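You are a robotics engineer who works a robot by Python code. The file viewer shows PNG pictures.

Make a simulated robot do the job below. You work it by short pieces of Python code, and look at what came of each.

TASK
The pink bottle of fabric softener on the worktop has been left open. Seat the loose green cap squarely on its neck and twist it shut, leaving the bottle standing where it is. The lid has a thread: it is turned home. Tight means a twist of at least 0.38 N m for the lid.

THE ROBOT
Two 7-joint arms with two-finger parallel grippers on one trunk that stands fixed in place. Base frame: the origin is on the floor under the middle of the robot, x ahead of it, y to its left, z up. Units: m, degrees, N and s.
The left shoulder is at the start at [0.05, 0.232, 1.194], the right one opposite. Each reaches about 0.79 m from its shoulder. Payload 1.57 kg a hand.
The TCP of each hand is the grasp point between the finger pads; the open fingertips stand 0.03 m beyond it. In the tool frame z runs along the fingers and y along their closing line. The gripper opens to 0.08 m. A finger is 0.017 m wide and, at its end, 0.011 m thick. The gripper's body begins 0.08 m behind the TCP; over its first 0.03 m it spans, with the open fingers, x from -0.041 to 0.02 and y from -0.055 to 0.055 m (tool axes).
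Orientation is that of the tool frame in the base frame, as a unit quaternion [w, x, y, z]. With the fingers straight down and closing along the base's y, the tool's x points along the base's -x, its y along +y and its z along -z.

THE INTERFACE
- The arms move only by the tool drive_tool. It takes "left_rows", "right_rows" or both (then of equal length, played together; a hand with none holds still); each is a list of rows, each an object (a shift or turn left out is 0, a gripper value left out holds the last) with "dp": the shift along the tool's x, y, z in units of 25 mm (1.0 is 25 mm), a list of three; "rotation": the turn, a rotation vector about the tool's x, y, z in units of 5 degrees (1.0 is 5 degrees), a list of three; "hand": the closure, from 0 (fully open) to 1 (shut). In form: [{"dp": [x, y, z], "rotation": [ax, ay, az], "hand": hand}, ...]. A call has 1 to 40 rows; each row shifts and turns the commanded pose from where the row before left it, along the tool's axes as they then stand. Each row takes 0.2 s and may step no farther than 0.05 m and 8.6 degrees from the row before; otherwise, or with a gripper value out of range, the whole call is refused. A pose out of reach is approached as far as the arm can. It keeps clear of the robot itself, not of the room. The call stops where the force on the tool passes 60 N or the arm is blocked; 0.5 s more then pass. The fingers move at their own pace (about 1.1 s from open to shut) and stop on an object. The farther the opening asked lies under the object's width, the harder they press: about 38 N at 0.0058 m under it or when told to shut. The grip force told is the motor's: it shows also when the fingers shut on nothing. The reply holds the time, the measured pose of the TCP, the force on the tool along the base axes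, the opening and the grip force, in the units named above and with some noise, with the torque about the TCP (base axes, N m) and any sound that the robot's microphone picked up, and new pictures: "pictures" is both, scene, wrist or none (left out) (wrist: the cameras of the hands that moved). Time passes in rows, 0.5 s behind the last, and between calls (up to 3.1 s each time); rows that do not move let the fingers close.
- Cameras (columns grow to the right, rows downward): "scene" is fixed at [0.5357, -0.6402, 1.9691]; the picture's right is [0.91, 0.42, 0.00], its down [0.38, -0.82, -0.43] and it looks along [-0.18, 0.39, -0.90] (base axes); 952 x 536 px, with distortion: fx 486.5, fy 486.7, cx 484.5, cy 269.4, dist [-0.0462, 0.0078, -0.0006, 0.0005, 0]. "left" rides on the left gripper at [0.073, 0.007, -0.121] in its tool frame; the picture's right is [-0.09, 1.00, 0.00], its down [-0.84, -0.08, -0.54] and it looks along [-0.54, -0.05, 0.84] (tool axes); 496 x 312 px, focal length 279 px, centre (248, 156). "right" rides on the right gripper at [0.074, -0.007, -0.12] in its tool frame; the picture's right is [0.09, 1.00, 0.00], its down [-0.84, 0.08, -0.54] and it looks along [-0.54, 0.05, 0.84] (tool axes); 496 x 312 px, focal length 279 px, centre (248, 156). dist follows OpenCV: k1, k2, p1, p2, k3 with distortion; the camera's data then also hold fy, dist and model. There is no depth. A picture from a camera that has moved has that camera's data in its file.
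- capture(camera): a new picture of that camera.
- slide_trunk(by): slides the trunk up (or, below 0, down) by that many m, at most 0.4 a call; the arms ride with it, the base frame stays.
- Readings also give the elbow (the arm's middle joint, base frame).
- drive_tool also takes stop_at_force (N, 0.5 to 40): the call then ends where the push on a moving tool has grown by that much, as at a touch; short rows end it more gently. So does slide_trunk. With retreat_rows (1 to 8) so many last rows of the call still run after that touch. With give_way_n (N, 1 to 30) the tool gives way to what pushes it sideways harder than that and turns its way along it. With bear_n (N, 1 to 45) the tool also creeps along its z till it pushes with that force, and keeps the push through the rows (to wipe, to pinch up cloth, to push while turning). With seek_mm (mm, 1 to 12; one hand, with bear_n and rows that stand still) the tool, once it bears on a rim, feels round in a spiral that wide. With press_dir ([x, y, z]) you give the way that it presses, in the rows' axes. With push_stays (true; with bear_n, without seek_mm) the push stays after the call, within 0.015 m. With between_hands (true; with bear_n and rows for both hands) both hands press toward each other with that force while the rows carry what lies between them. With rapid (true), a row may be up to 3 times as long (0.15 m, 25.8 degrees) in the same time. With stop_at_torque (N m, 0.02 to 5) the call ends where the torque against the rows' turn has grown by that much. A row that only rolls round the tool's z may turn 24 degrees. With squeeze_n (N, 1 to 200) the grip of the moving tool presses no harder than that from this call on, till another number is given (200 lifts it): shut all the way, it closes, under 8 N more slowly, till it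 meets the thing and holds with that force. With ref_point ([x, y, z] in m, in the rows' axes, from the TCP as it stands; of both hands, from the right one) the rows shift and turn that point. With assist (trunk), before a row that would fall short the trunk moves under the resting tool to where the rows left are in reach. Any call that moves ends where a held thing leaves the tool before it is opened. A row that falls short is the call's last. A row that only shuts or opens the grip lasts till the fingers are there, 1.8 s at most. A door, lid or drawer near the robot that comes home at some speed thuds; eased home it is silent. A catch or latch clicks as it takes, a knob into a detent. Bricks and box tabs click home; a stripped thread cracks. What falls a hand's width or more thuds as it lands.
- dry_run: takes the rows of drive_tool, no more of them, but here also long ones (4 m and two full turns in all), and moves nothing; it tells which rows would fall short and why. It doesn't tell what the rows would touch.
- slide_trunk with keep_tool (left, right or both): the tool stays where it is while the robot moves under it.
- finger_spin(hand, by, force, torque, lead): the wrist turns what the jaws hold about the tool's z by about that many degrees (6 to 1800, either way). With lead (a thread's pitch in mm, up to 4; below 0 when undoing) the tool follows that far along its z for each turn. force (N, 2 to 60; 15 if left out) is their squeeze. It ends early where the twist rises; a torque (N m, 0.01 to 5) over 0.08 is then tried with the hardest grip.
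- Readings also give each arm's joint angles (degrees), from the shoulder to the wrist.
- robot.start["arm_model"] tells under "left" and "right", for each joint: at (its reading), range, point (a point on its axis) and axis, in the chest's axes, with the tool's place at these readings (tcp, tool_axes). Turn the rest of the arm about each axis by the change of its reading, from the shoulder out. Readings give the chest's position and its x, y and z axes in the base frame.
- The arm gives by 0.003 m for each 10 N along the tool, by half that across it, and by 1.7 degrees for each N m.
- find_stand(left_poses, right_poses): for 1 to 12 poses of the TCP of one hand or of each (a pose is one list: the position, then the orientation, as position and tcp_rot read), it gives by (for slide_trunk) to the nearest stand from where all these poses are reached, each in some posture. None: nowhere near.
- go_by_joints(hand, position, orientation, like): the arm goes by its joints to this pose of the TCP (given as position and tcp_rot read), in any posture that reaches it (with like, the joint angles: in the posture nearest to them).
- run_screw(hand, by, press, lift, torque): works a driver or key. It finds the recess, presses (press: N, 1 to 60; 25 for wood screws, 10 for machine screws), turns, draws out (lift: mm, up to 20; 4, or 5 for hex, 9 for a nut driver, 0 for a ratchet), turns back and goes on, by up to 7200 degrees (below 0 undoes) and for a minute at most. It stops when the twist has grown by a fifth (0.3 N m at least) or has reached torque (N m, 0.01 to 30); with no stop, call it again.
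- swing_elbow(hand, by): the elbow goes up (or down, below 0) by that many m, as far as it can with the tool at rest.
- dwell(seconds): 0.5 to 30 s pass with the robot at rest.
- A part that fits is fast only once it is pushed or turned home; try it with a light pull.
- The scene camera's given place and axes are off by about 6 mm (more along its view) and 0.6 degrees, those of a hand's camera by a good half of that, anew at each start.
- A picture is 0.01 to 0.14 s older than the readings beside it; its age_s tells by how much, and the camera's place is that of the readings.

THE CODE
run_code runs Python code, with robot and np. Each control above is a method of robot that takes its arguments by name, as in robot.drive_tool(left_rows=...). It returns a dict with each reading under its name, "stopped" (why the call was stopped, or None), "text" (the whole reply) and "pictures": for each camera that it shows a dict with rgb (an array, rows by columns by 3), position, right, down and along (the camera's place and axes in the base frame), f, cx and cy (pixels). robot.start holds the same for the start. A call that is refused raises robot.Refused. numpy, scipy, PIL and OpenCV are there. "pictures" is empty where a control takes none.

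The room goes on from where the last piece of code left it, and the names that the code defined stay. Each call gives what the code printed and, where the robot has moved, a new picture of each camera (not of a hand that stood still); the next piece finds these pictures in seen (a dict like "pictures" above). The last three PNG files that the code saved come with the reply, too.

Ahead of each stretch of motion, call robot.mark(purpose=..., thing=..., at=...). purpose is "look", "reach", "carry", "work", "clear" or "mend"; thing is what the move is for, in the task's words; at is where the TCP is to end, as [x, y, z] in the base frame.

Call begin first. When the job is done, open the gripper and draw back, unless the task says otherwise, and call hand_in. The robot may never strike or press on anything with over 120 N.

Request:
begin()

```text
The code runs in /workdir/runs/start0.
t: 0.0
left_position: [0.2851, -0.0077, 1.3724]
left_tcp_rot: [0.001, 0.0, 1.0, 0.0]
left_ft_force: [0.5, -0.3, -0.7]
left_wrist_torque: [0.01, 0.03, 0.01]
left_gripper_width: 0.0802
left_gripper_force: 0.1
left_joint angles: [150.1, 3.6, -92.0, 63.7, -33.4, 114.4, -107.5]
left_elbow: [0.1999, 0.2296, 1.4489]
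right_position: [0.265, -0.3126, 1.369]
right_tcp_rot: [0.0, 0.001, 1.0, 0.001]
right_ft_force: [-0.1, -0.4, -0.1]
right_wrist_torque: [0.0, 0.0, -0.01]
right_gripper_width: 0.08
right_gripper_force: 0.0
right_joint angles: [9.4, 146.1, 24.4, 86.5, -28.6, 115.2, -160.1]
right_elbow: [0.0274, -0.39, 1.4438]
trunk travel left (down, up): [-0.363, 0.08]
chest position: [0.0003, -0.0001, 1.1944]
chest axes: [[1.0, 0.0, 0.0], [0.0, 1.0, 0.0], [0.0, 0.0, 1.0]]
at 0 s; pictures: scene, right, left
```

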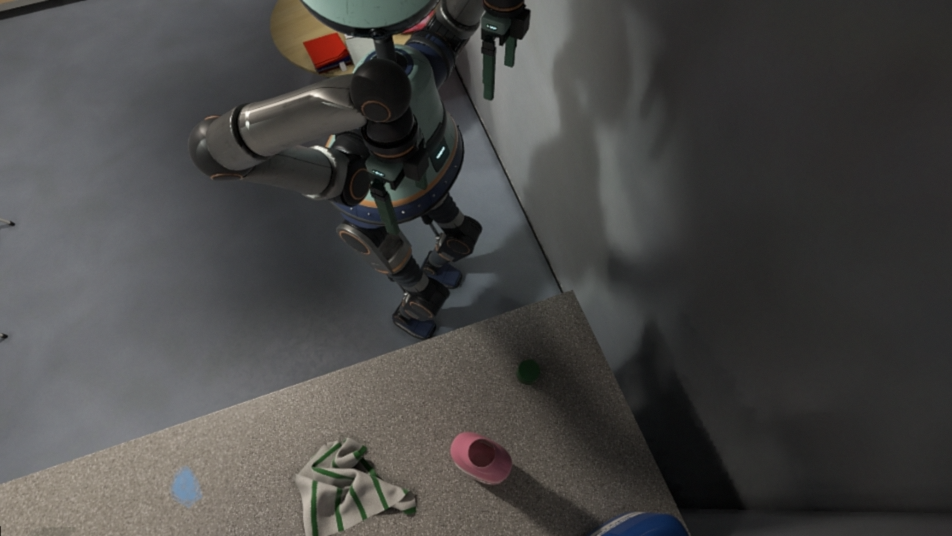

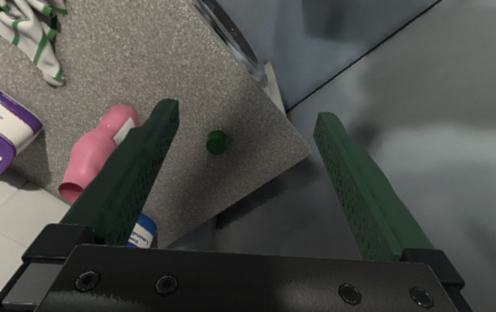

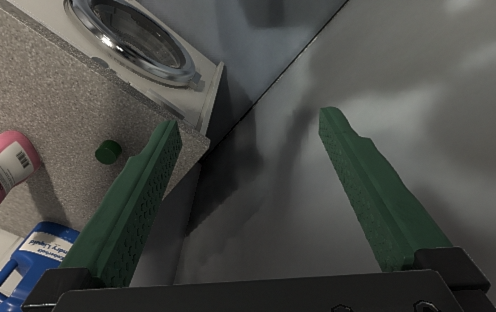

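```python
from PIL import Image
import json
S=robot.start
print(S.keys())
print(S['arm_model'])
for k,p in S['pictures'].items():
    print(k,{a:(b if a!='rgb' else b.shape) for a,b in p.items()})
def up(p,box,s,name,gain=1.0):
    im=Image.fromarray(np.clip((p['rgb']/255.)**(1/gain)*255,0,255).astype(np.uint8))
    if box: im=im.crop(box)
    im.resize((im.width*s,im.height*s),Image.BICUBIC).save(name)
P0=S['pictures']
up(P0['scene'],(420,330,580,510),6,'a.png',1.4)
up(P0['right'],None,3,'b.png',1.3)
up(P0['left'],None,3,'c.png',1.3)
```

```text
dict_keys(['stopped', 'text', 't', 'left_position', 'left_tcp_rot', 'left_ft_force', 'left_wrist_torque', 'left_gripper_width', 'left_gripper_force', 'left_joint angles', 'left_elbow', 'right_position', 'right_tcp_rot', 'right_ft_force', 'right_wrist_torque', 'right_gripper_width', 'right_gripper_force', 'right_joint angles', 'right_elbow', 'trunk travel left (down, up)', 'chest position', 'chest axes', 'pictures', 'arm_model'])
{'left': {'at': [150.12, 3.56, -91.98, 63.72, -33.37, 114.45, -107.53], 'range': [[-66.0, 170.0], [-23.0, 147.0], [-147.0, 147.0], [2.0, 144.0], [-164.0, 164.0], [-115.0, 115.0], [-172.0, 172.0]], 'point': [[0.05, 0.1677, 0.0], [0.05, 0.2321, 0.0], [0.0939, 0.2376, 0.0765], [0.1977, 0.2304, 0.2556], [0.2311, 0.1613, 0.3087], [0.2843, -0.0067, 0.3893], [0.2844, -0.0068, 0.3343]], 'axis': [[0.0, -1.0, 0.0], [-0.8671, 0.0, 0.4982], [-0.4973, -0.0621, -0.8654], [0.8655, 0.0345, -0.4998], [-0.2747, 0.8669, -0.4159], [0.9532, 0.3023, 0.0005], [-0.0012, 0.002, 1.0]], 'slides': [False, False, False, False, False, False, False], 'tcp': [0.2846, -0.0071, 0.1793], 'tool_axes': [[-1.0, -0.0012, -0.0012], [-0.0012, 1.0, -0.002], [0.0012, -0.002, -1.0]]}, 'right': {'at': [9.41, 146.12, 24.39, 86.49, -28.61, 115.16, -160.07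], 'range': [[-66.0, 170.0], [-23.0, 147.0], [-147.0, 147.0], [2.0, 144.0], [-164.0, 164.0], [-115.0, 115.0], [-172.0, 172.0]], 'point': [[0.05, -0.1677, 0.0], [0.05, -0.2321, 0.0], [0.038, -0.2813, 0.0724], [0.0272, -0.3894, 0.2487], [0.1011, -0.3729, 0.3034], [0.266, -0.3132, 0.3859], [0.266, -0.3131, 0.3309]], 'axis': [[0.0, -1.0, 0.0], [-0.9865, 0.0, -0.1636], [-0.1358, -0.5575, 0.819], [-0.4905, 0.7561, 0.4333], [0.8509, 0.3081, 0.4256], [-0.3404, 0.9403, -0.0001], [0.0004, 0.0001, -1.0]], 'slides': [False, False, False, False, False, False, False], 'tcp': [0.266, -0.3131, 0.1759], 'tool_axes': [[-1.0, 0.0005, -0.0004], [0.0005, 1.0, 0.0001], [0.0004, 0.0001, -1.0]]}}
scene {'position': array([ 0.5357, -0.6402,  1.9691]), 'right': array([0.9062, 0.4228, 0.    ]), 'down': array([ 0.3814, -0.8175, -0.4314]), 'along': array([-0.1824,  0.391 , -0.9021]), 'f': 486.5, 'cx': 484.5, 'cy': 269.4, 'fy': 486.7, 'dist': array([-0.0462,  0.0078, -0.0006,  0.0005,  0.    ]), 'model': 'radial', 'age_s': 0.036, 'rgb': (536, 952, 3)}
right {'position': array([ 0.1925, -0.319 ,  1.4905]), 'right': array([-9.050e-02,  9.959e-01, -3.000e-04]), 'down': array([0.8368, 0.0762, 0.5423]), 'along': array([ 0.54  ,  0.0487, -0.8402]), 'f': 279.1, 'cx': 248.0, 'cy': 156.0, 'age_s': 0.035, 'rgb': (312, 496, 3)}
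left {'position': array([ 2.1010e-01, -1.0000e-03,  1.4951e+00]), 'right': array([ 0.0926,  0.9957, -0.0019]), 'down': array([ 0.8356, -0.0767,  0.544 ]), 'along': array([ 0.5415, -0.052 , -0.839 ]), 'f': 279.1, 'cx': 248.0, 'cy': 156.0, 'age_s': 0.035, 'rgb': (312, 496, 3)}
at 0 s; pictures: a.png, b.png, c.png
```

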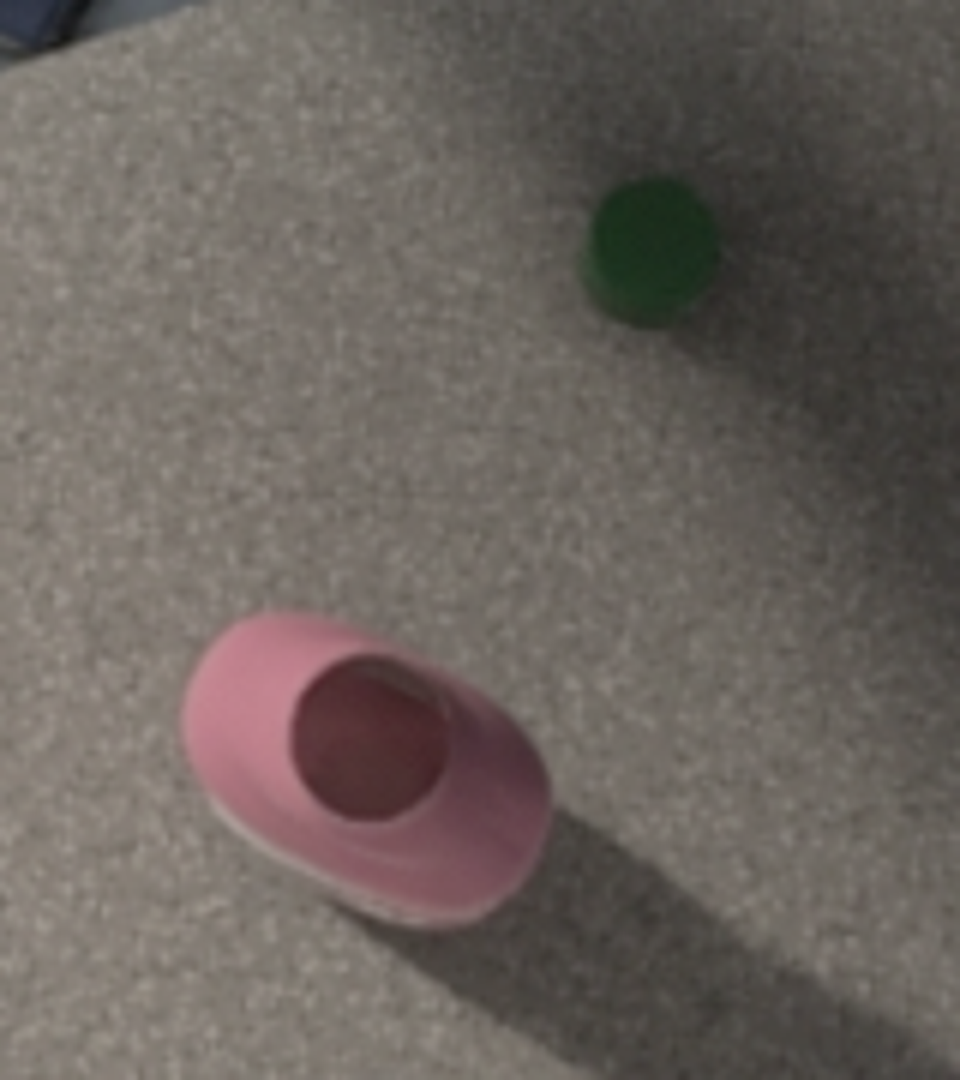

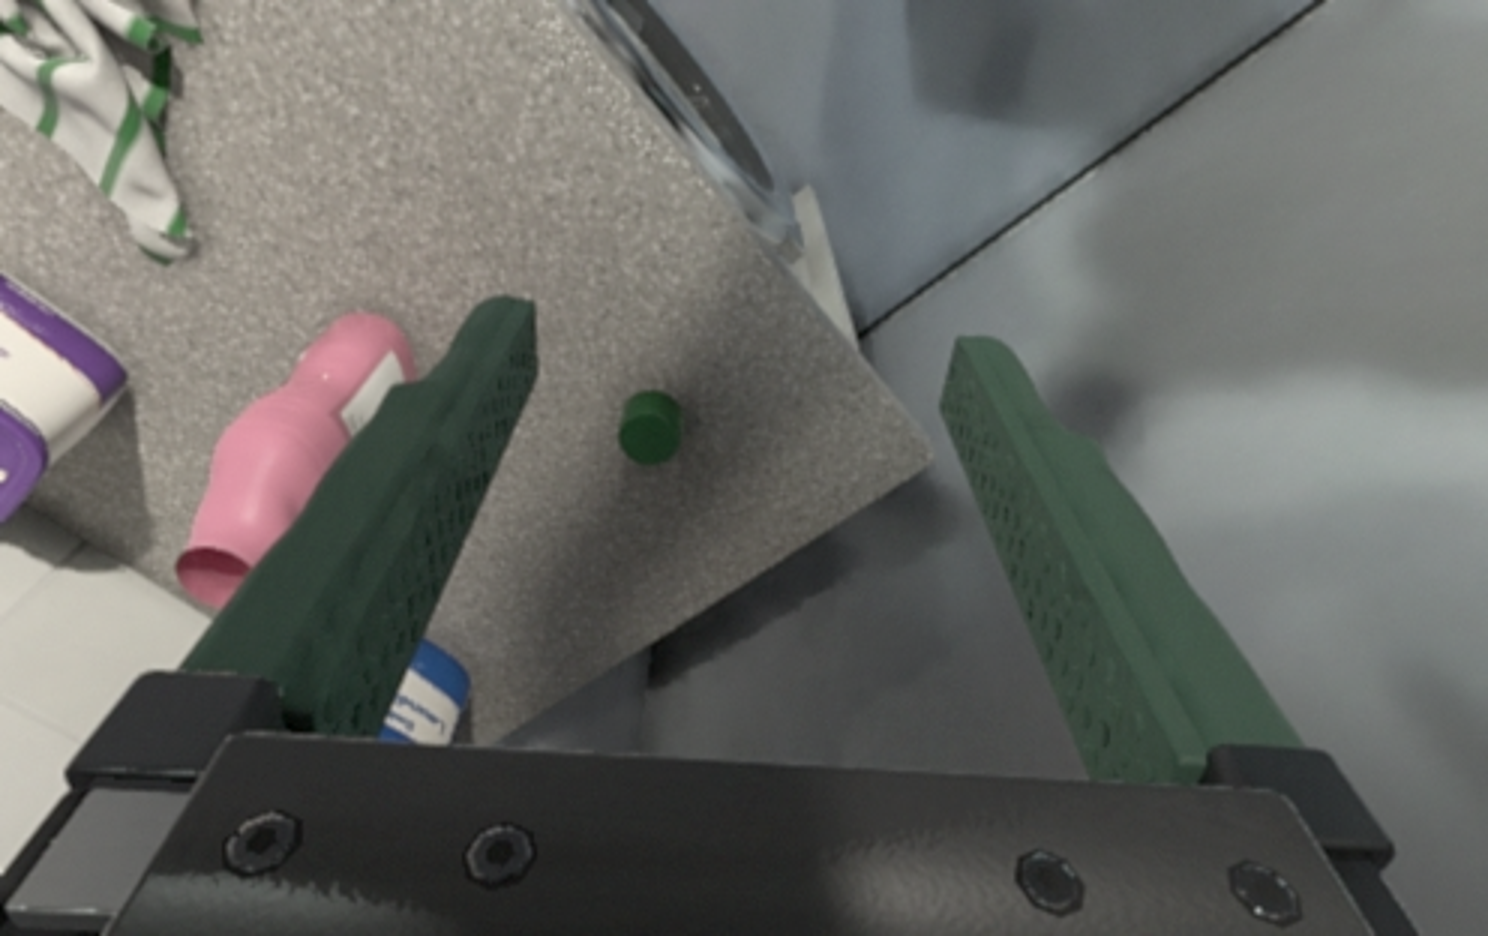

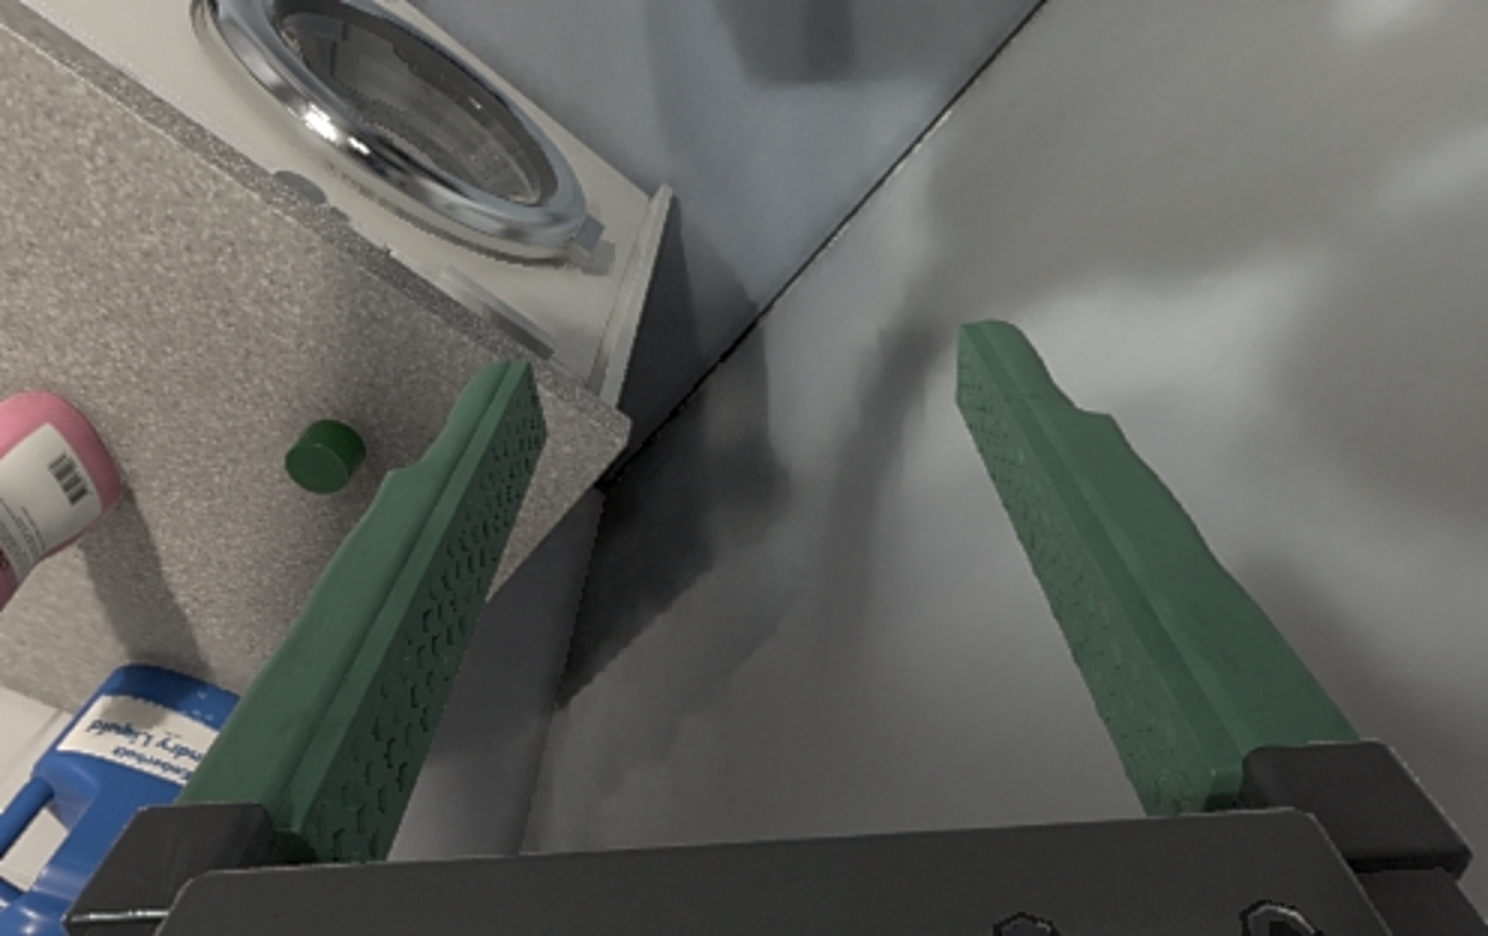

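```python
import cv2
from scipy.spatial.transform import Rotation as Rot
def ray(p,u,v):
    if 'dist' in p:
        K=np.array([[p['f'],0,p['cx']],[0,p['fy'],p['cy']],[0,0,1]])
        x,y=cv2.undistortPoints(np.array([[[u,v]]],float),K,p['dist'])[0,0]
    else: x,y=(u-p['cx'])/p['f'],(v-p['cy'])/p['f']
    d=p['right']*x+p['down']*y+p['along']
    return np.array(p['position']),d/np.linalg.norm(d)
def proj(p,X):
    X=np.atleast_2d(X)-p['position']
    c=np.stack([X@p['right'],X@p['down'],X@p['along']],1)
    if 'dist' in p:
        K=np.array([[p['f'],0,p['cx']],[0,p['fy'],p['cy']],[0,0,1]])
        return cv2.projectPoints(c,np.zeros(3),np.zeros(3),K,p['dist'])[0][:,0]
    return c[:,:2]/c[:,2:]*p['f']+[p['cx'],p['cy']]
def tri(rays):
    A=np.zeros((3,3));b=np.zeros(3)
    for o,d in rays:
        M=np.eye(3)-np.outer(d,d);A+=M;b+=M@o
    X=np.linalg.solve(A,b)
    return X,[np.linalg.norm((np.eye(3)-np.outer(d,d))@(X-o)).round(4) for o,d in rays]
def onz(p,u,v,z):
    o,d=ray(p,u,v);return o+d*(z-o[2])/d[2]
np.set_printoptions(precision=4,suppress=True,linewidth=150)
sc,r,l=P0['scene'],P0['right'],P0['left']
print('cap top',tri([ray(sc,420+655/6-.5,330+241/6-.5),ray(r,649/3-.5,437/3-.5),ray(l,317/3-.5,465/3-.5)]))
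print('corner',tri([ray(sc,573,291),ray(r,934/3-.5,457/3-.5),ray(l,628/3-.5,441/3-.5)]))
print('mouth',tri([ray(sc,420+370/6-.5,330+737/6-.5),ray(r,218/3-.5,578/3-.5)]))
```

```text
cap top (array([ 0.5196, -0.3659,  0.9495]), [np.float64(0.0083), np.float64(0.0038), np.float64(0.0076)])
corner (array([ 0.5419, -0.1347,  0.9088]), [np.float64(0.0103), np.float64(0.0026), np.float64(0.0102)])
mouth (array([ 0.5044, -0.5762,  1.147 ]), [np.float64(0.0044), np.float64(0.0044)])
at 0 s; pictures: none, as the robot has not moved
```

```python
def avg(cam,n=6):
    ps=[robot.capture(camera=cam)['pictures'][cam] for i in range(n)]
    p=dict(ps[-1]);p['rgb']=np.mean([q['rgb'].astype(float) for q in ps],0)
    for k in ('position','right','down','along'): p[k]=np.mean([q[k] for q in ps],0)
    print(cam,np.std([q['position'] for q in ps],0),p['position'],p['along'])
    return p
A0={c:avg(c) for c in ('scene','right','left')}
up(A0['scene'],(430,410,530,510),10,'a.png',1.4)
up(A0['right'],(40,90,240,220),7,'b.png',1.3)
up(A0['left'],(0,110,220,230),6,'c.png',1.3)
dn=[0,0,1,0]
for z in (1.15,1.17,1.19,1.21):
    print(z,robot.find_stand(right_poses=[[0.504,-0.576,z]+dn]))
print(robot.find_stand(right_poses=[[0.52,-0.366,0.945]+dn]))
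```

```text
scene [0. 0. 0.] [ 0.5357 -0.6402  1.9691] [-0.1824  0.391  -0.9021]
right [0. 0. 0.] [ 0.1925 -0.319   1.4905] [ 0.54    0.0487 -0.8402]
left [0. 0. 0.] [ 0.2101 -0.001   1.4951] [ 0.5415 -0.052  -0.839 ]
1.15 {'stopped': None, 'text': 'by: None', 'by': None, 'pictures': {}}
1.17 {'stopped': None, 'text': 'by: None', 'by': None, 'pictures': {}}
1.19 {'stopped': None, 'text': 'by: None', 'by': None, 'pictures': {}}
1.21 {'stopped': None, 'text': 'by: None', 'by': None, 'pictures': {}}
{'stopped': None, 'text': 'by: 0.0', 'by': 0.0, 'pictures': {}}
at 0 s; pictures: scene, a.png, b.png, c.png
```

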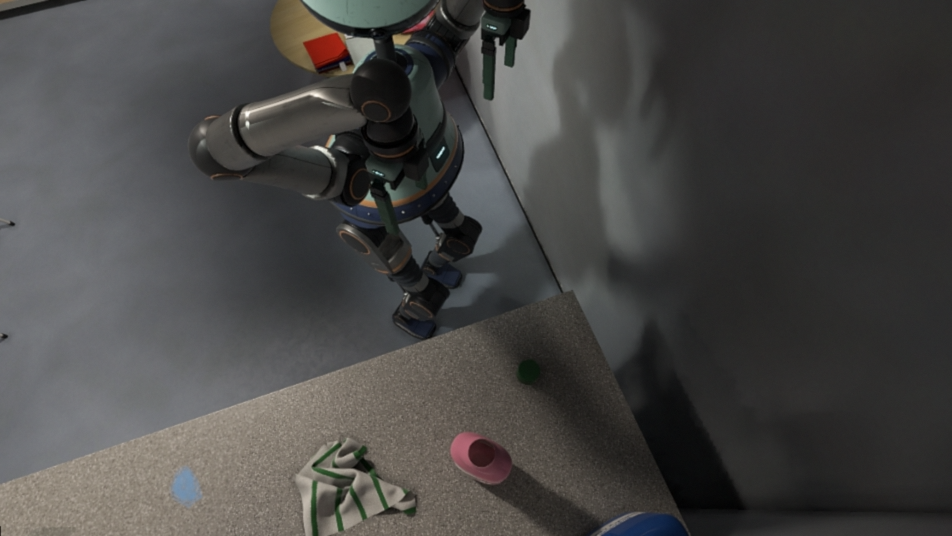

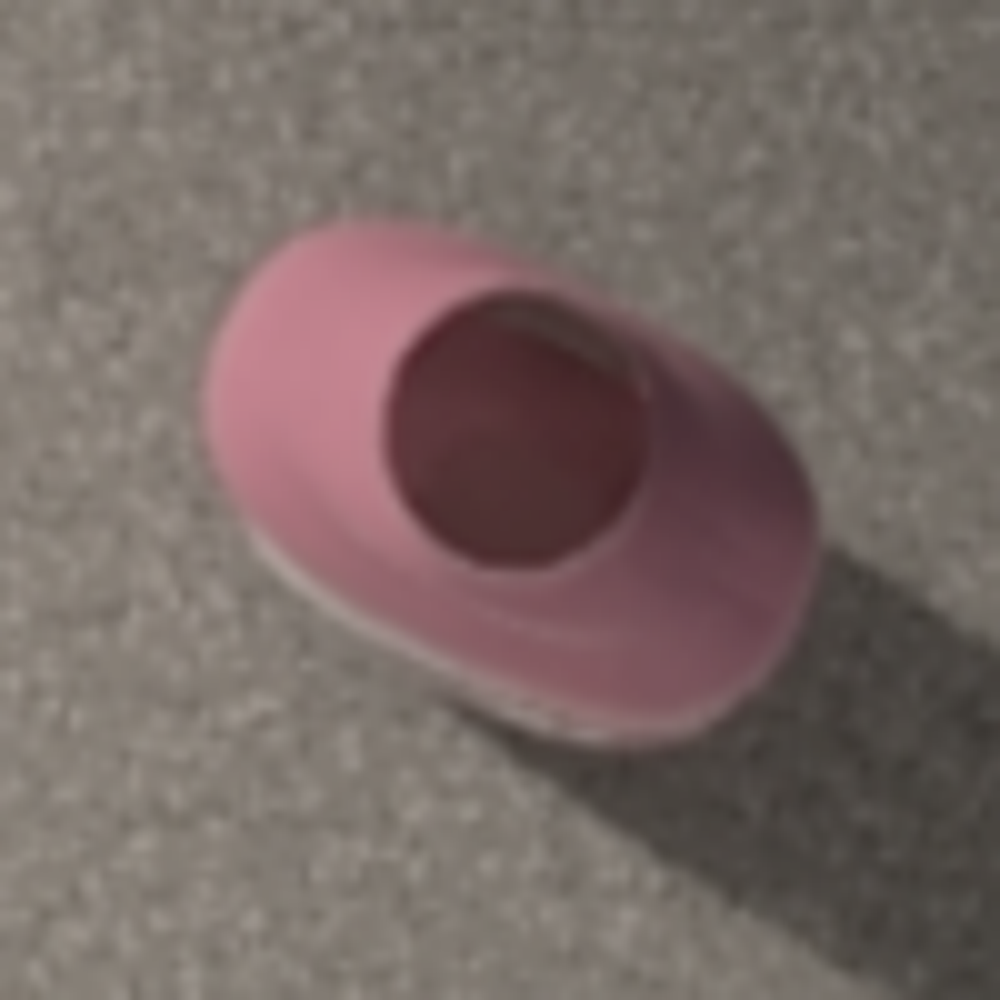

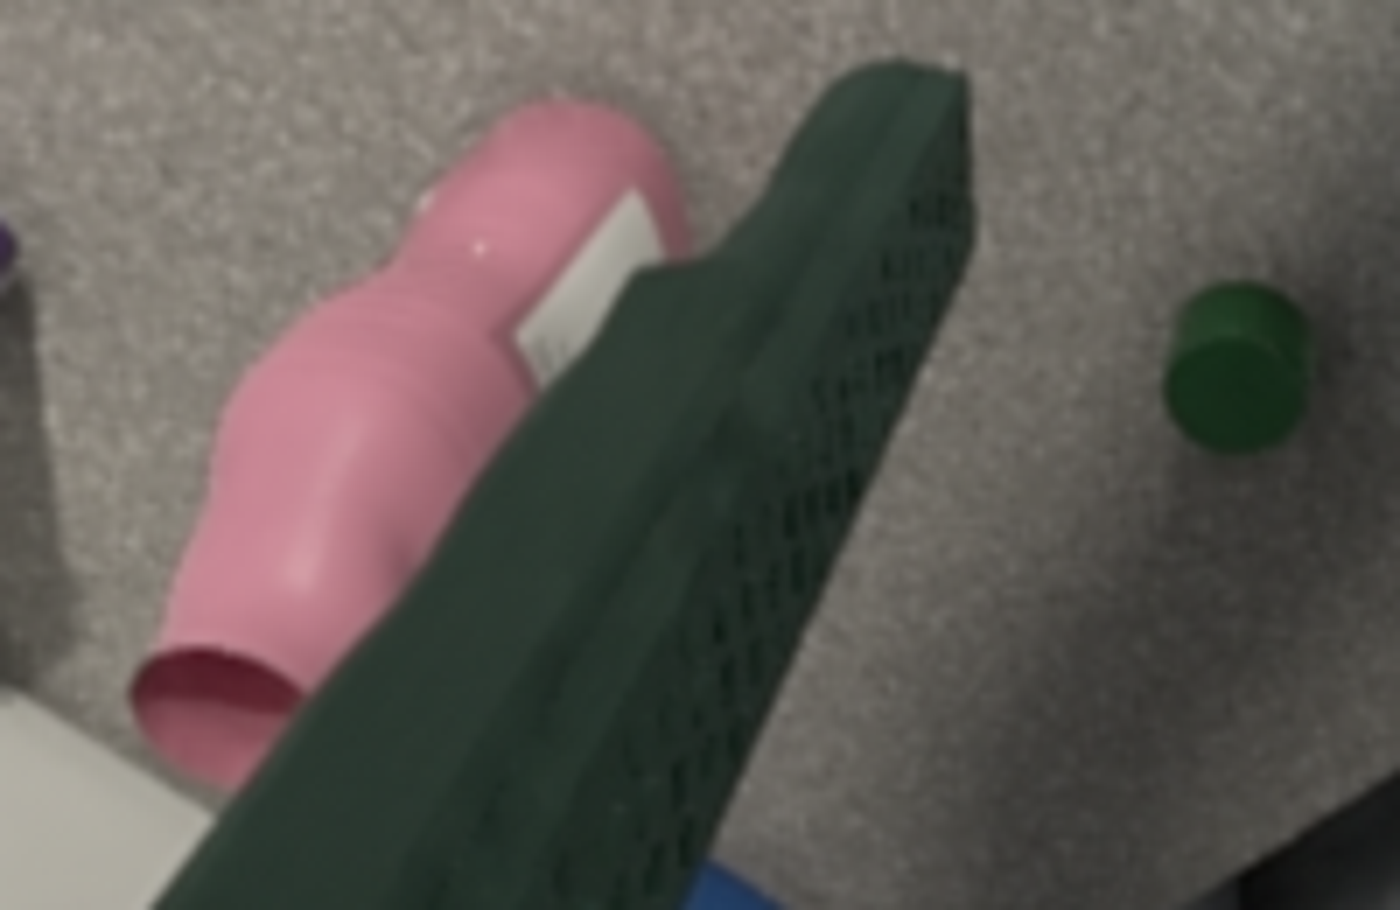

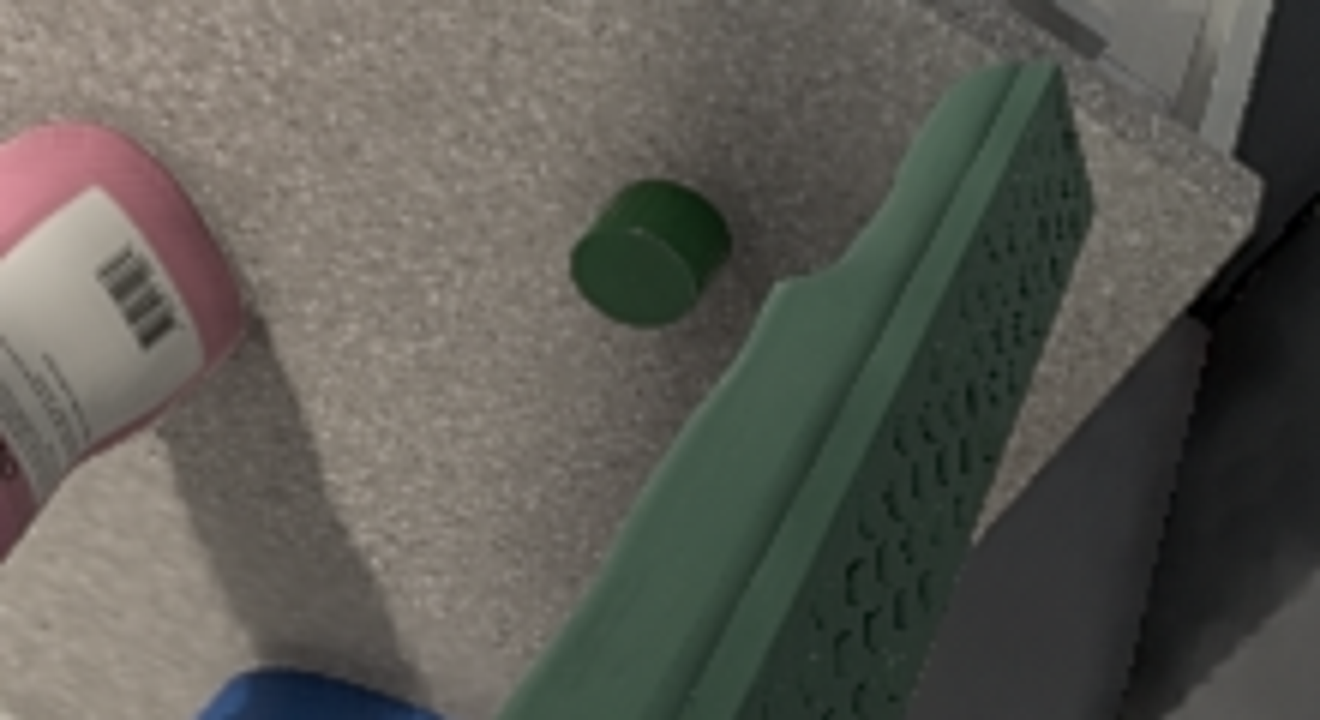

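```python
def q2R(q): return Rot.from_quat([q[1],q[2],q[3],q[0]]).as_matrix()
def R2q(R):
    q=Rot.from_matrix(R).as_quat();return [float(q[3]),float(q[0]),float(q[1]),float(q[2])]
Rd=q2R([0,0,1,0])
def ori(yaw,tilt):
    # tilt>0: fingers point outward along heading 'yaw'
    return Rot.from_euler('z',yaw,degrees=True).as_matrix()@Rot.from_euler('y',-tilt,degrees=True).as_matrix()@Rd
print(ori(0,20))
sh=np.array([0.05,-0.2321]);m=np.array([0.504,-0.576]);u=(m-sh)/np.linalg.norm(m-sh);print(np.degrees(np.arctan2(u[1],u[0])),np.linalg.norm(m-sh))
for z in (1.15,1.19):
  for d in (0.005,0.01,0.02,0.03,0.05):
    print(z,d,robot.find_stand(right_poses=[list(m-u*d)+[z]+R2q(ori(-37,0))])['by'])
for t in (5,10,15,20,30):
    print(t,[(y,robot.find_stand(right_poses=[list(m)+[1.16]+R2q(ori(y,t))])['by']) for y in range(-127,60,30)])
```

```text
[[-0.9397  0.      0.342 ]
 [ 0.      1.      0.    ]
 [-0.342   0.     -0.9397]]
-37.14352783064581 0.5695464950291592
1.15 0.005 None
1.15 0.01 None
1.15 0.02 None
1.15 0.03 None
1.15 0.05 0.0
1.19 0.005 None
1.19 0.01 None
1.19 0.02 None
1.19 0.03 None
1.19 0.05 None
5 [(-127, None), (-97, None), (-67, None), (-37, None), (-7, None), (23, None), (53, None)]
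10 [(-127, None), (-97, None), (-67, None), (-37, None), (-7, None), (23, None), (53, None)]
15 [(-127, None), (-97, None), (-67, 0.0), (-37, 0.0), (-7, 0.0), (23, None), (53, None)]
20 [(-127, None), (-97, None), (-67, 0.0), (-37, 0.0), (-7, 0.0), (23, None), (53, None)]
30 [(-127, None), (-97, 0.0), (-67, 0.0), (-37, 0.0), (-7, 0.0), (23, 0.0), (53, None)]
at 0 s; pictures: scene
```

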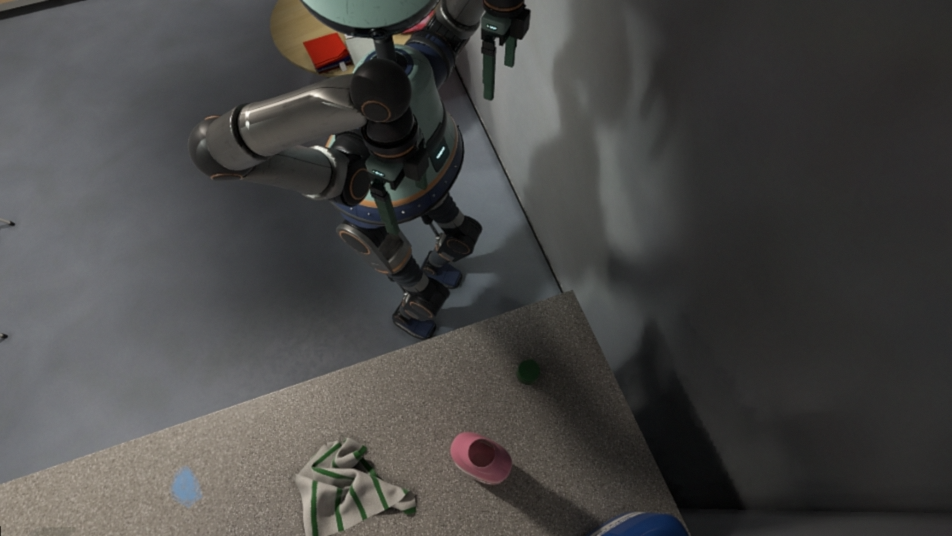

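```python
def rect(p,z,x0=0.2,x1=0.85,y0=-0.85,y1=-0.1,res=0.001):
    xs=np.arange(x0,x1,res);ys=np.arange(y0,y1,res)
    Y,X=np.meshgrid(ys,xs)
    uv=proj(p,np.stack([X.ravel(),Y.ravel(),np.full(X.size,z)],1)).reshape(X.shape+(2,)).astype(np.float32)
    return cv2.remap(p['rgb'].astype(np.float32),uv[...,0],uv[...,1],cv2.INTER_CUBIC)
ims=[rect(A0[c],0.91) for c in ('scene','right','left')]
Image.fromarray(np.clip(np.hstack(ims)*1.3,0,255).astype(np.uint8)).save('a.png')
```

```text
at 0 s; pictures: none, as the robot has not moved
```

View /workdir/runs/start0/a.png

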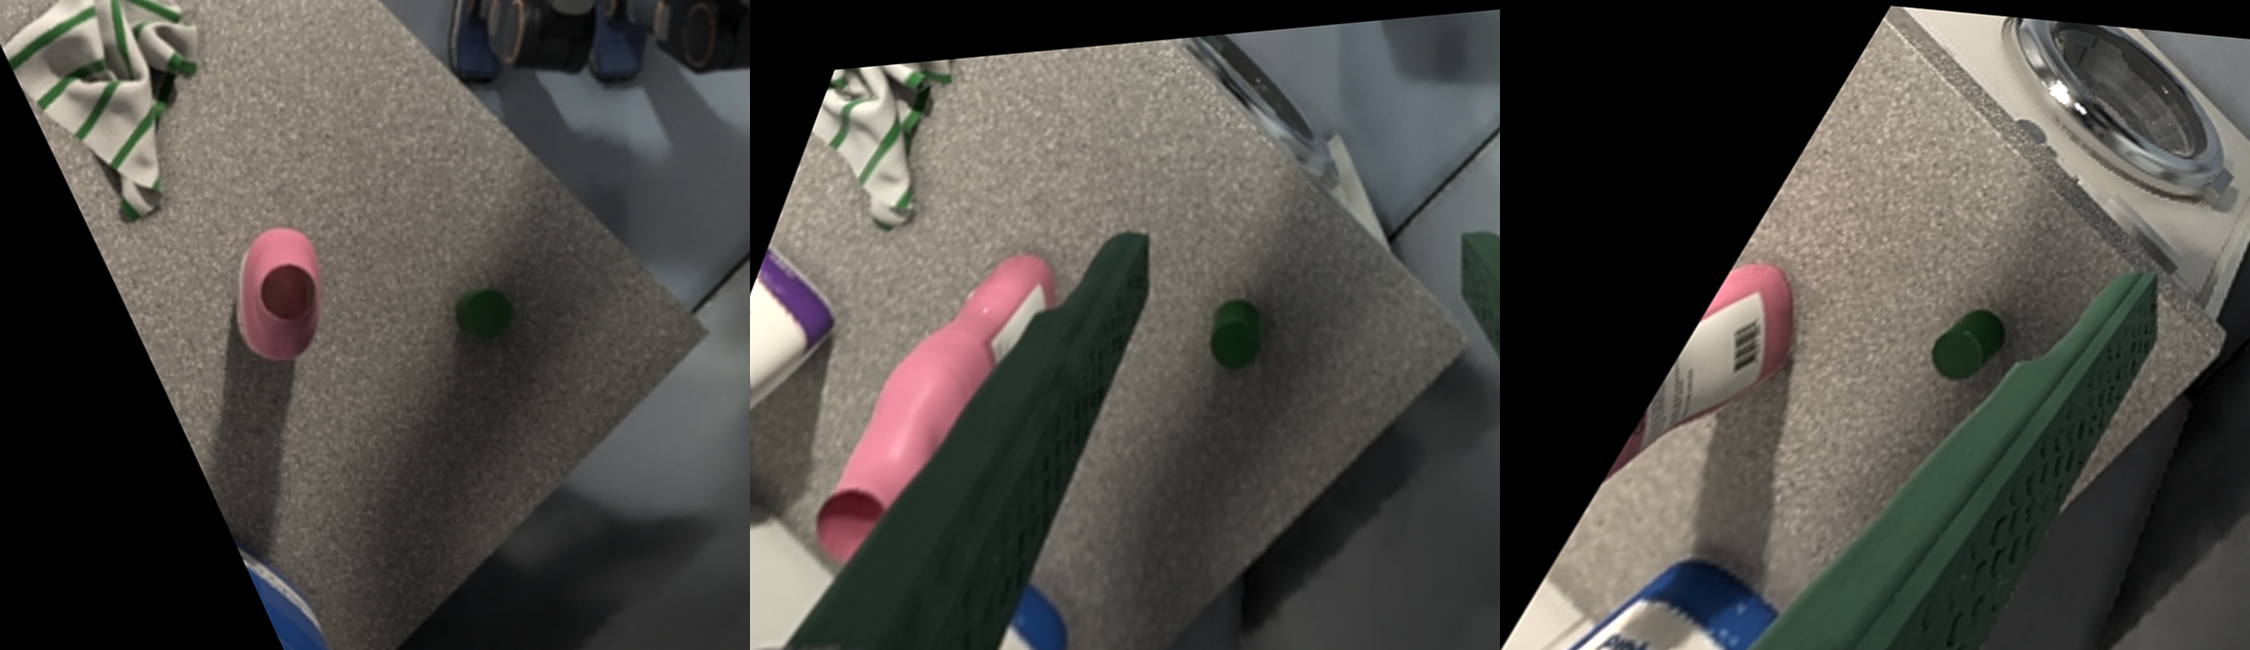

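```python
from scipy.optimize import least_squares
def hp(im):
    g=np.log(im.mean(2).clip(1,None)).astype(np.float32)
    return cv2.GaussianBlur(g,(0,0),1.0)-cv2.GaussianBlur(g,(0,0),4)
def greymask(im):
    b=cv2.GaussianBlur(im,(0,0),1.5);s=b.sum(2)+1e-3
    return (s>60)&(np.abs(b[...,0]-b[...,1])/s<0.045)&((b[...,0]-b[...,2])/s>0.008)
def match(pa,pb,z,step=30,h=24,sr=28,th=0.4,**kw):
    x0=kw.get('x0',0.2);y0=kw.get('y0',-0.85)
    ia,ib=rect(pa,z,**kw),rect(pb,z,**kw);a,b=hp(ia),hp(ib);ma,mb=greymask(ia),greymask(ib)
    a=np.clip(a,-.1,.1)*ma;b=np.clip(b,-.1,.1)*mb
    out=[]
    for i in range(h+sr,a.shape[0]-h-sr,step):
        for j in range(h+sr,a.shape[1]-h-sr,step):
            if ma[i-h:i+h+1,j-h:j+h+1].mean()<0.98: continue
            c=cv2.matchTemplate(b[i-h-sr:i+h+sr+1,j-h-sr:j+h+sr+1],a[i-h:i+h+1,j-h:j+h+1],cv2.TM_CCOEFF_NORMED)
            _,mx,_,(cj,ci)=cv2.minMaxLoc(c)
            if mx<th or not(0<ci<2*sr and 0<cj<2*sr): continue
            ii,jj=i+ci-sr,j+cj-sr
            if mb[ii-h:ii+h+1,jj-h:jj+h+1].mean()<0.98: continue
            di=0.5*(c[ci-1,cj]-c[ci+1,cj])/(c[ci-1,cj]-2*mx+c[ci+1,cj]);dj=0.5*(c[ci,cj-1]-c[ci,cj+1])/(c[ci,cj-1]-2*mx+c[ci,cj+1])
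            Xa=np.array([x0+i*.001,y0+j*.001,z]);Xb=np.array([x0+(ii+di)*.001,y0+(jj+dj)*.001,z])
            out.append((proj(pa,Xa)[0],proj(pb,Xb)[0],mx,Xa,Xb-Xa))
    return out
M={}
for a,b in (('scene','right'),('scene','left'),('right','left')):
    M[a,b]=match(A0[a],A0[b],0.91)
    print(a,b,len(M[a,b]))
    for o in M[a,b][::8]: print('  ',round(o[2],2),o[3],o[4])
```

```text
scene right 128
   0.94 [ 0.282 -0.618  0.91 ] [0.009 0.007 0.   ]
   0.93 [ 0.312 -0.618  0.91 ] [0.0089 0.0069 0.    ]
   0.87 [ 0.342 -0.648  0.91 ] [0.0088 0.0064 0.    ]
   0.89 [ 0.342 -0.408  0.91 ] [0.0097 0.0083 0.    ]
   0.89 [ 0.372 -0.468  0.91 ] [0.0095 0.0077 0.    ]
   0.71 [ 0.402 -0.498  0.91 ] [0.0092 0.0073 0.    ]
   0.88 [ 0.432 -0.648  0.91 ] [0.0088 0.0062 0.    ]
   0.89 [ 0.462 -0.678  0.91 ] [0.0087 0.0058 0.    ]
   0.56 [ 0.492 -0.438  0.91 ] [0.0097 0.0077 0.    ]
   0.81 [ 0.522 -0.198  0.91 ] [0.0105 0.0094 0.    ]
   0.81 [ 0.582 -0.408  0.91 ] [0.01   0.0077 0.    ]
   0.82 [ 0.612 -0.408  0.91 ] [0.01   0.0075 0.    ]
   0.82 [ 0.642 -0.408  0.91 ] [0.01   0.0073 0.    ]
   0.81 [ 0.672 -0.408  0.91 ] [0.0102 0.0071 0.    ]
   0.78 [ 0.702 -0.378  0.91 ] [0.0103 0.0074 0.    ]
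   0.73 [ 0.762 -0.528  0.91 ] [0.0098 0.0061 0.    ]
scene left 76
   0.61 [ 0.252 -0.468  0.91 ] [0.0149 0.0012 0.    ]
   0.87 [ 0.342 -0.468  0.91 ] [0.0163 0.0001 0.    ]
   0.86 [ 0.372 -0.408  0.91 ] [0.0173 0.0014 0.    ]
   0.86 [ 0.402 -0.378  0.91 ] [0.0182 0.0019 0.    ]
   0.81 [ 0.432 -0.348  0.91 ] [0.0189 0.0025 0.    ]
   0.81 [ 0.462 -0.348  0.91 ] [0.0199 0.0022 0.    ]
   0.69 [ 0.522 -0.438  0.91 ] [ 0.0207 -0.0013  0.    ]
   0.81 [ 0.612 -0.588  0.91 ] [ 0.0219 -0.0069  0.    ]
   0.78 [ 0.642 -0.558  0.91 ] [ 0.0231 -0.0067  0.    ]
   0.51 [ 0.702 -0.588  0.91 ] [ 0.0248 -0.0071  0.    ]
right left 44
   0.76 [ 0.282 -0.468  0.91 ] [ 0.0057 -0.0075  0.    ]
   0.96 [ 0.342 -0.408  0.91 ] [ 0.007  -0.0068  0.    ]
   0.89 [ 0.402 -0.528  0.91 ] [ 0.0076 -0.0095  0.    ]
   0.88 [ 0.432 -0.528  0.91 ] [ 0.0083 -0.0099  0.    ]
   0.88 [ 0.462 -0.348  0.91 ] [ 0.0094 -0.0064  0.    ]
   0.67 [ 0.612 -0.468  0.91 ] [ 0.0129 -0.01    0.    ]
at 0 s; pictures: none, as the robot has not moved
```

```python
def corr(p,e):
    C=np.stack([p['right'],p['down'],p['along']],1)
    U,_,Vt=np.linalg.svd(C);C=U@Vt
    q=dict(p);C2=C@Rot.from_rotvec(e[3:6]).as_matrix()
    q['position']=p['position']+C@e[:3];q['right'],q['down'],q['along']=C2.T
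    return q
def rays(p,uv):
    uv=np.asarray(uv,float).reshape(-1,2)
    if 'dist' in p:
        K=np.array([[p['f'],0,p['cx']],[0,p['fy'],p['cy']],[0,0,1]])
        xy=cv2.undistortPoints(uv[:,None],K,p['dist'])[:,0]
    else: xy=(uv-[p['cx'],p['cy']])/p['f']
    return xy[:,:1]*p['right']+xy[:,1:]*p['down']+p['along']
def onzs(p,uv,z):
    d=rays(p,uv);return p['position']+d*((z-p['position'][2])/d[:,2:])
V={'s0':('scene',A0['scene']),'r0':('right',A0['right']),'l0':('left',A0['left'])}
MM={('s0','r0'):M['scene','right'],('s0','l0'):M['scene','left'],('r0','l0'):M['right','left']}
cams=['scene','right','left']
def BA(extra=None,nx=0,x0e=None):
    hv=[k for k in V if V[k][0]!='scene']
    sig=np.concatenate([[.004,.004,.008]+[.007]*3]+[[.0022,.0022,.004]+[.004]*3]*2+[[.0005]*3+[.0015]*3]*len(hv))
    n=len(sig)
    D={k:(np.array([o[0] for o in v]),np.array([o[1] for o in v])) for k,v in MM.items() if len(v)}
    def views(x):
        e=x[:n]*sig;W={}
        for k,(c,p) in V.items():
            ee=e[6*cams.index(c):][:6].copy()
            if k in hv: ee+=e[18+6*hv.index(k):][:6]
            W[k]=corr(p,ee)
        return W
    def f(x):
        W=views(x);res=[x[:n]]
        for (a,b),(ua,ub) in D.items():
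            d=(onzs(W[a],ua,x[n])-onzs(W[b],ub,x[n]))[:,:2].ravel()/.0004
            res.append(np.sign(d)*np.sqrt(np.log1p(d*d/4)*4))
        if extra: res.append(extra(W,x[n],x[n+1:]))
        return np.concatenate(res)
    x0=np.r_[np.zeros(n),0.91,x0e if extra else []]
    s=least_squares(f,x0,x_scale=np.r_[np.ones(n),np.full(len(x0)-n,.002)])
    cov=np.linalg.inv(s.jac.T@s.jac)
    print('z',s.x[n:],'sd',np.sqrt(np.diag(cov))[n:],'rms',np.sqrt(np.mean(s.fun[n:]**2)));print(s.x[:n].reshape(-1,6).round(2))
    return views(s.x),s.x[n:],(s.x[:n]*sig).reshape(-1,6)
def px(box,s,x,y): return (box[0]+x/s-.5,box[1]+y/s-.5)
obs={'cap':{'s0':px((420,330),6,655,241),'r0':px((40,90),7,1235,394),'l0':px((0,110),6,635,278)},
     'mouth':{'s0':px((430,410),10,519,428),'r0':px((40,90),7,232,722)}}
def ex(W,z,y):
    return np.concatenate([(proj(W[k],y[3*i:3*i+3])[0]-uv)/0.7 for i,o in enumerate(obs.values()) for k,uv in o.items()])
W,sol,E=BA(ex,6,[.52,-.366,.95,.504,-.576,1.147]);print(ex(W,0,sol[1:]))
```

```text
z [ 0.9141  0.5271 -0.3598  0.9473  0.5113 -0.5711  1.1486] sd [0.0045 0.0029 0.0022 0.0048 0.0028 0.0031 0.0035] rms 0.2762003267498476
[[-0.03 -0.59 -0.65  0.55  2.25  0.08]
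 [ 0.14  0.75 -0.26 -1.3   0.69  0.71]
 [-0.42 -0.78  0.87  0.93  1.25  0.18]
 [ 0.03  0.17 -0.03 -0.49  0.26  0.27]
 [-0.1  -0.18  0.11  0.35  0.47  0.07]]
[ 0.0504 -0.0061 -0.0185  0.2034 -0.0437 -0.2481  0.1267 -0.0554 -0.0972 -0.0867]
at 0 s; pictures: none, as the robot has not moved
```

```python
def orf(yaw,tilt): return ori(yaw,tilt)@Rot.from_euler('z',180,degrees=True).as_matrix()
m=np.array([0.5113,-0.5711])
for z in (1.16,1.19):
  for d in (0,0.01,0.02,0.03,0.05):
    print(z,d,robot.find_stand(right_poses=[list(m-u*d)+[z]+R2q(orf(-37,0))])['by'])
for t in (20,30,40,50):
    print(t,[(y,robot.find_stand(right_poses=[list(np.r_[m,1.15]-0.017*orf(y,t)[:,2])+R2q(orf(y,t))])['by']) for y in (-126,-116,-106,-96,-86,14,24,34,44,54)])
am=S['arm_model']['right']
def fk(q,cz=1.1944):
    T=np.eye(4);pts=[]
    for i in range(7):
        a=np.array(am['axis'][i]);a/=np.linalg.norm(a);p=np.array(am['point'][i])
        pts.append(T[:3,:3]@p+T[:3,3])
        R=Rot.from_rotvec(a*np.radians(q[i]-am['at'][i])).as_matrix()
        A=np.eye(4);A[:3,:3]=R;A[:3,3]=p-R@p;T=T@A
    c=np.array([0,0,cz])
    return T[:3,:3]@am['tcp']+T[:3,3]+c,T[:3,:3]@np.array(am['tool_axes']).T,np.array(pts)+c
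def torows(p,R,poses,hand=None):
    rows=[]
    for i,(p2,R2) in enumerate(poses):
        r={'dp':[float(v) for v in R.T@(p2-p)/.025],'rotation':[float(v) for v in Rot.from_matrix(R.T@R2).as_rotvec(degrees=True)/5]}
        if hand is not None:
            h=hand[i] if hasattr(hand,'__len__') else hand
            if h is not None: r['hand']=float(h)
        rows.append(r);p,R=p2,R2
    return rows
p0=np.array(S['right_position']);R0=q2R(S['right_tcp_rot'])
print(fk(am['at'])[0],p0)
```

```text
1.16 0 None
1.16 0.01 None
1.16 0.02 None
1.16 0.03 None
1.16 0.05 0.0
1.19 0 None
1.19 0.01 None
1.19 0.02 None
1.19 0.03 None
1.19 0.05 None
20 [(-126, None), (-116, None), (-106, None), (-96, None), (-86, None), (14, None), (24, None), (34, None), (44, None), (54, None)]
30 [(-126, None), (-116, None), (-106, None), (-96, 0.0), (-86, 0.0), (14, 0.0), (24, 0.0), (34, None), (44, None), (54, None)]
40 [(-126, None), (-116, None), (-106, None), (-96, 0.0), (-86, 0.0), (14, 0.0), (24, 0.0), (34, None), (44, None), (54, None)]
50 [(-126, None), (-116, None), (-106, 0.0), (-96, 0.0), (-86, 0.0), (14, 0.0), (24, 0.0), (34, 0.0), (44, None), (54, None)]
[ 0.266  -0.3131  1.3703] [ 0.265  -0.3126  1.369 ]
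at 0 s; pictures: scene
```

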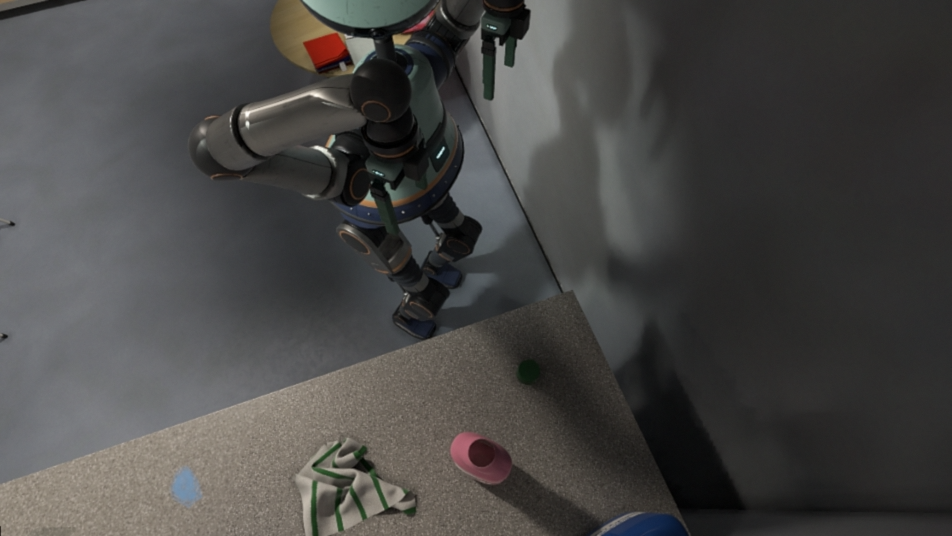

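```python
cap=np.array([0.5271,-0.3598]);zt=0.914
def gp(c,z,yaw,t=30,off=0.017):
    R=orf(yaw,t);return np.r_[c,z]-off*R[:,2],R
def Rz(a): return Rot.from_euler('z',a,degrees=True).as_matrix()
for t in (0,30,40):
    mid=(np.array([0.40,-0.34,1.2]),Rot.from_euler('y',-t/2,degrees=True).as_matrix()@Rz(-90)@Rd)
    poses=[mid,gp(cap,zt+.12,0,t),gp(cap,zt+.019,0,t),gp(cap+[-.02,-.05],1.19,10,t),gp(m,1.18,20,t),gp(m,1.15,20,t)]+[gp(m,1.15,y,t) for y in (0,-20,-40,-60,-80,-90,-100,-110,-120)]
    print(t,robot.dry_run(right_rows=torows(p0,R0,poses))['text'])
```

```text
0 right hand would fall short: row 5, 6, 7, 8, 9, 10, 11, 12, 13, 14, 15 (row 5: joint 2 at its end (1 is at the shoulder); short by 0.059 m and 3.0 degrees; no clear posture reaches the last pose from here; it does with the tool turned by [-15.0, -26.0, 0.0] degrees about the base axes; with assist the robot looks for a place from which the rows are in reach)
30 right hand would fall short: row 15 (row 15: joint 1, 2 at its end (1 is at the shoulder); short by 0.004 m and 7.0 degrees; the last pose is in reach with the trunk moved by 0.05 m; with assist the robot looks for a place from which the rows are in reach)
40 right hand would fall short: row 15 (row 15: joint 1, 2 at its end (1 is at the shoulder); short by 0.004 m and 7.0 degrees; the last pose is in reach with the trunk moved by 0.05 m; with assist the robot looks for a place from which the rows are in reach)
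at 0 s; pictures: scene
```

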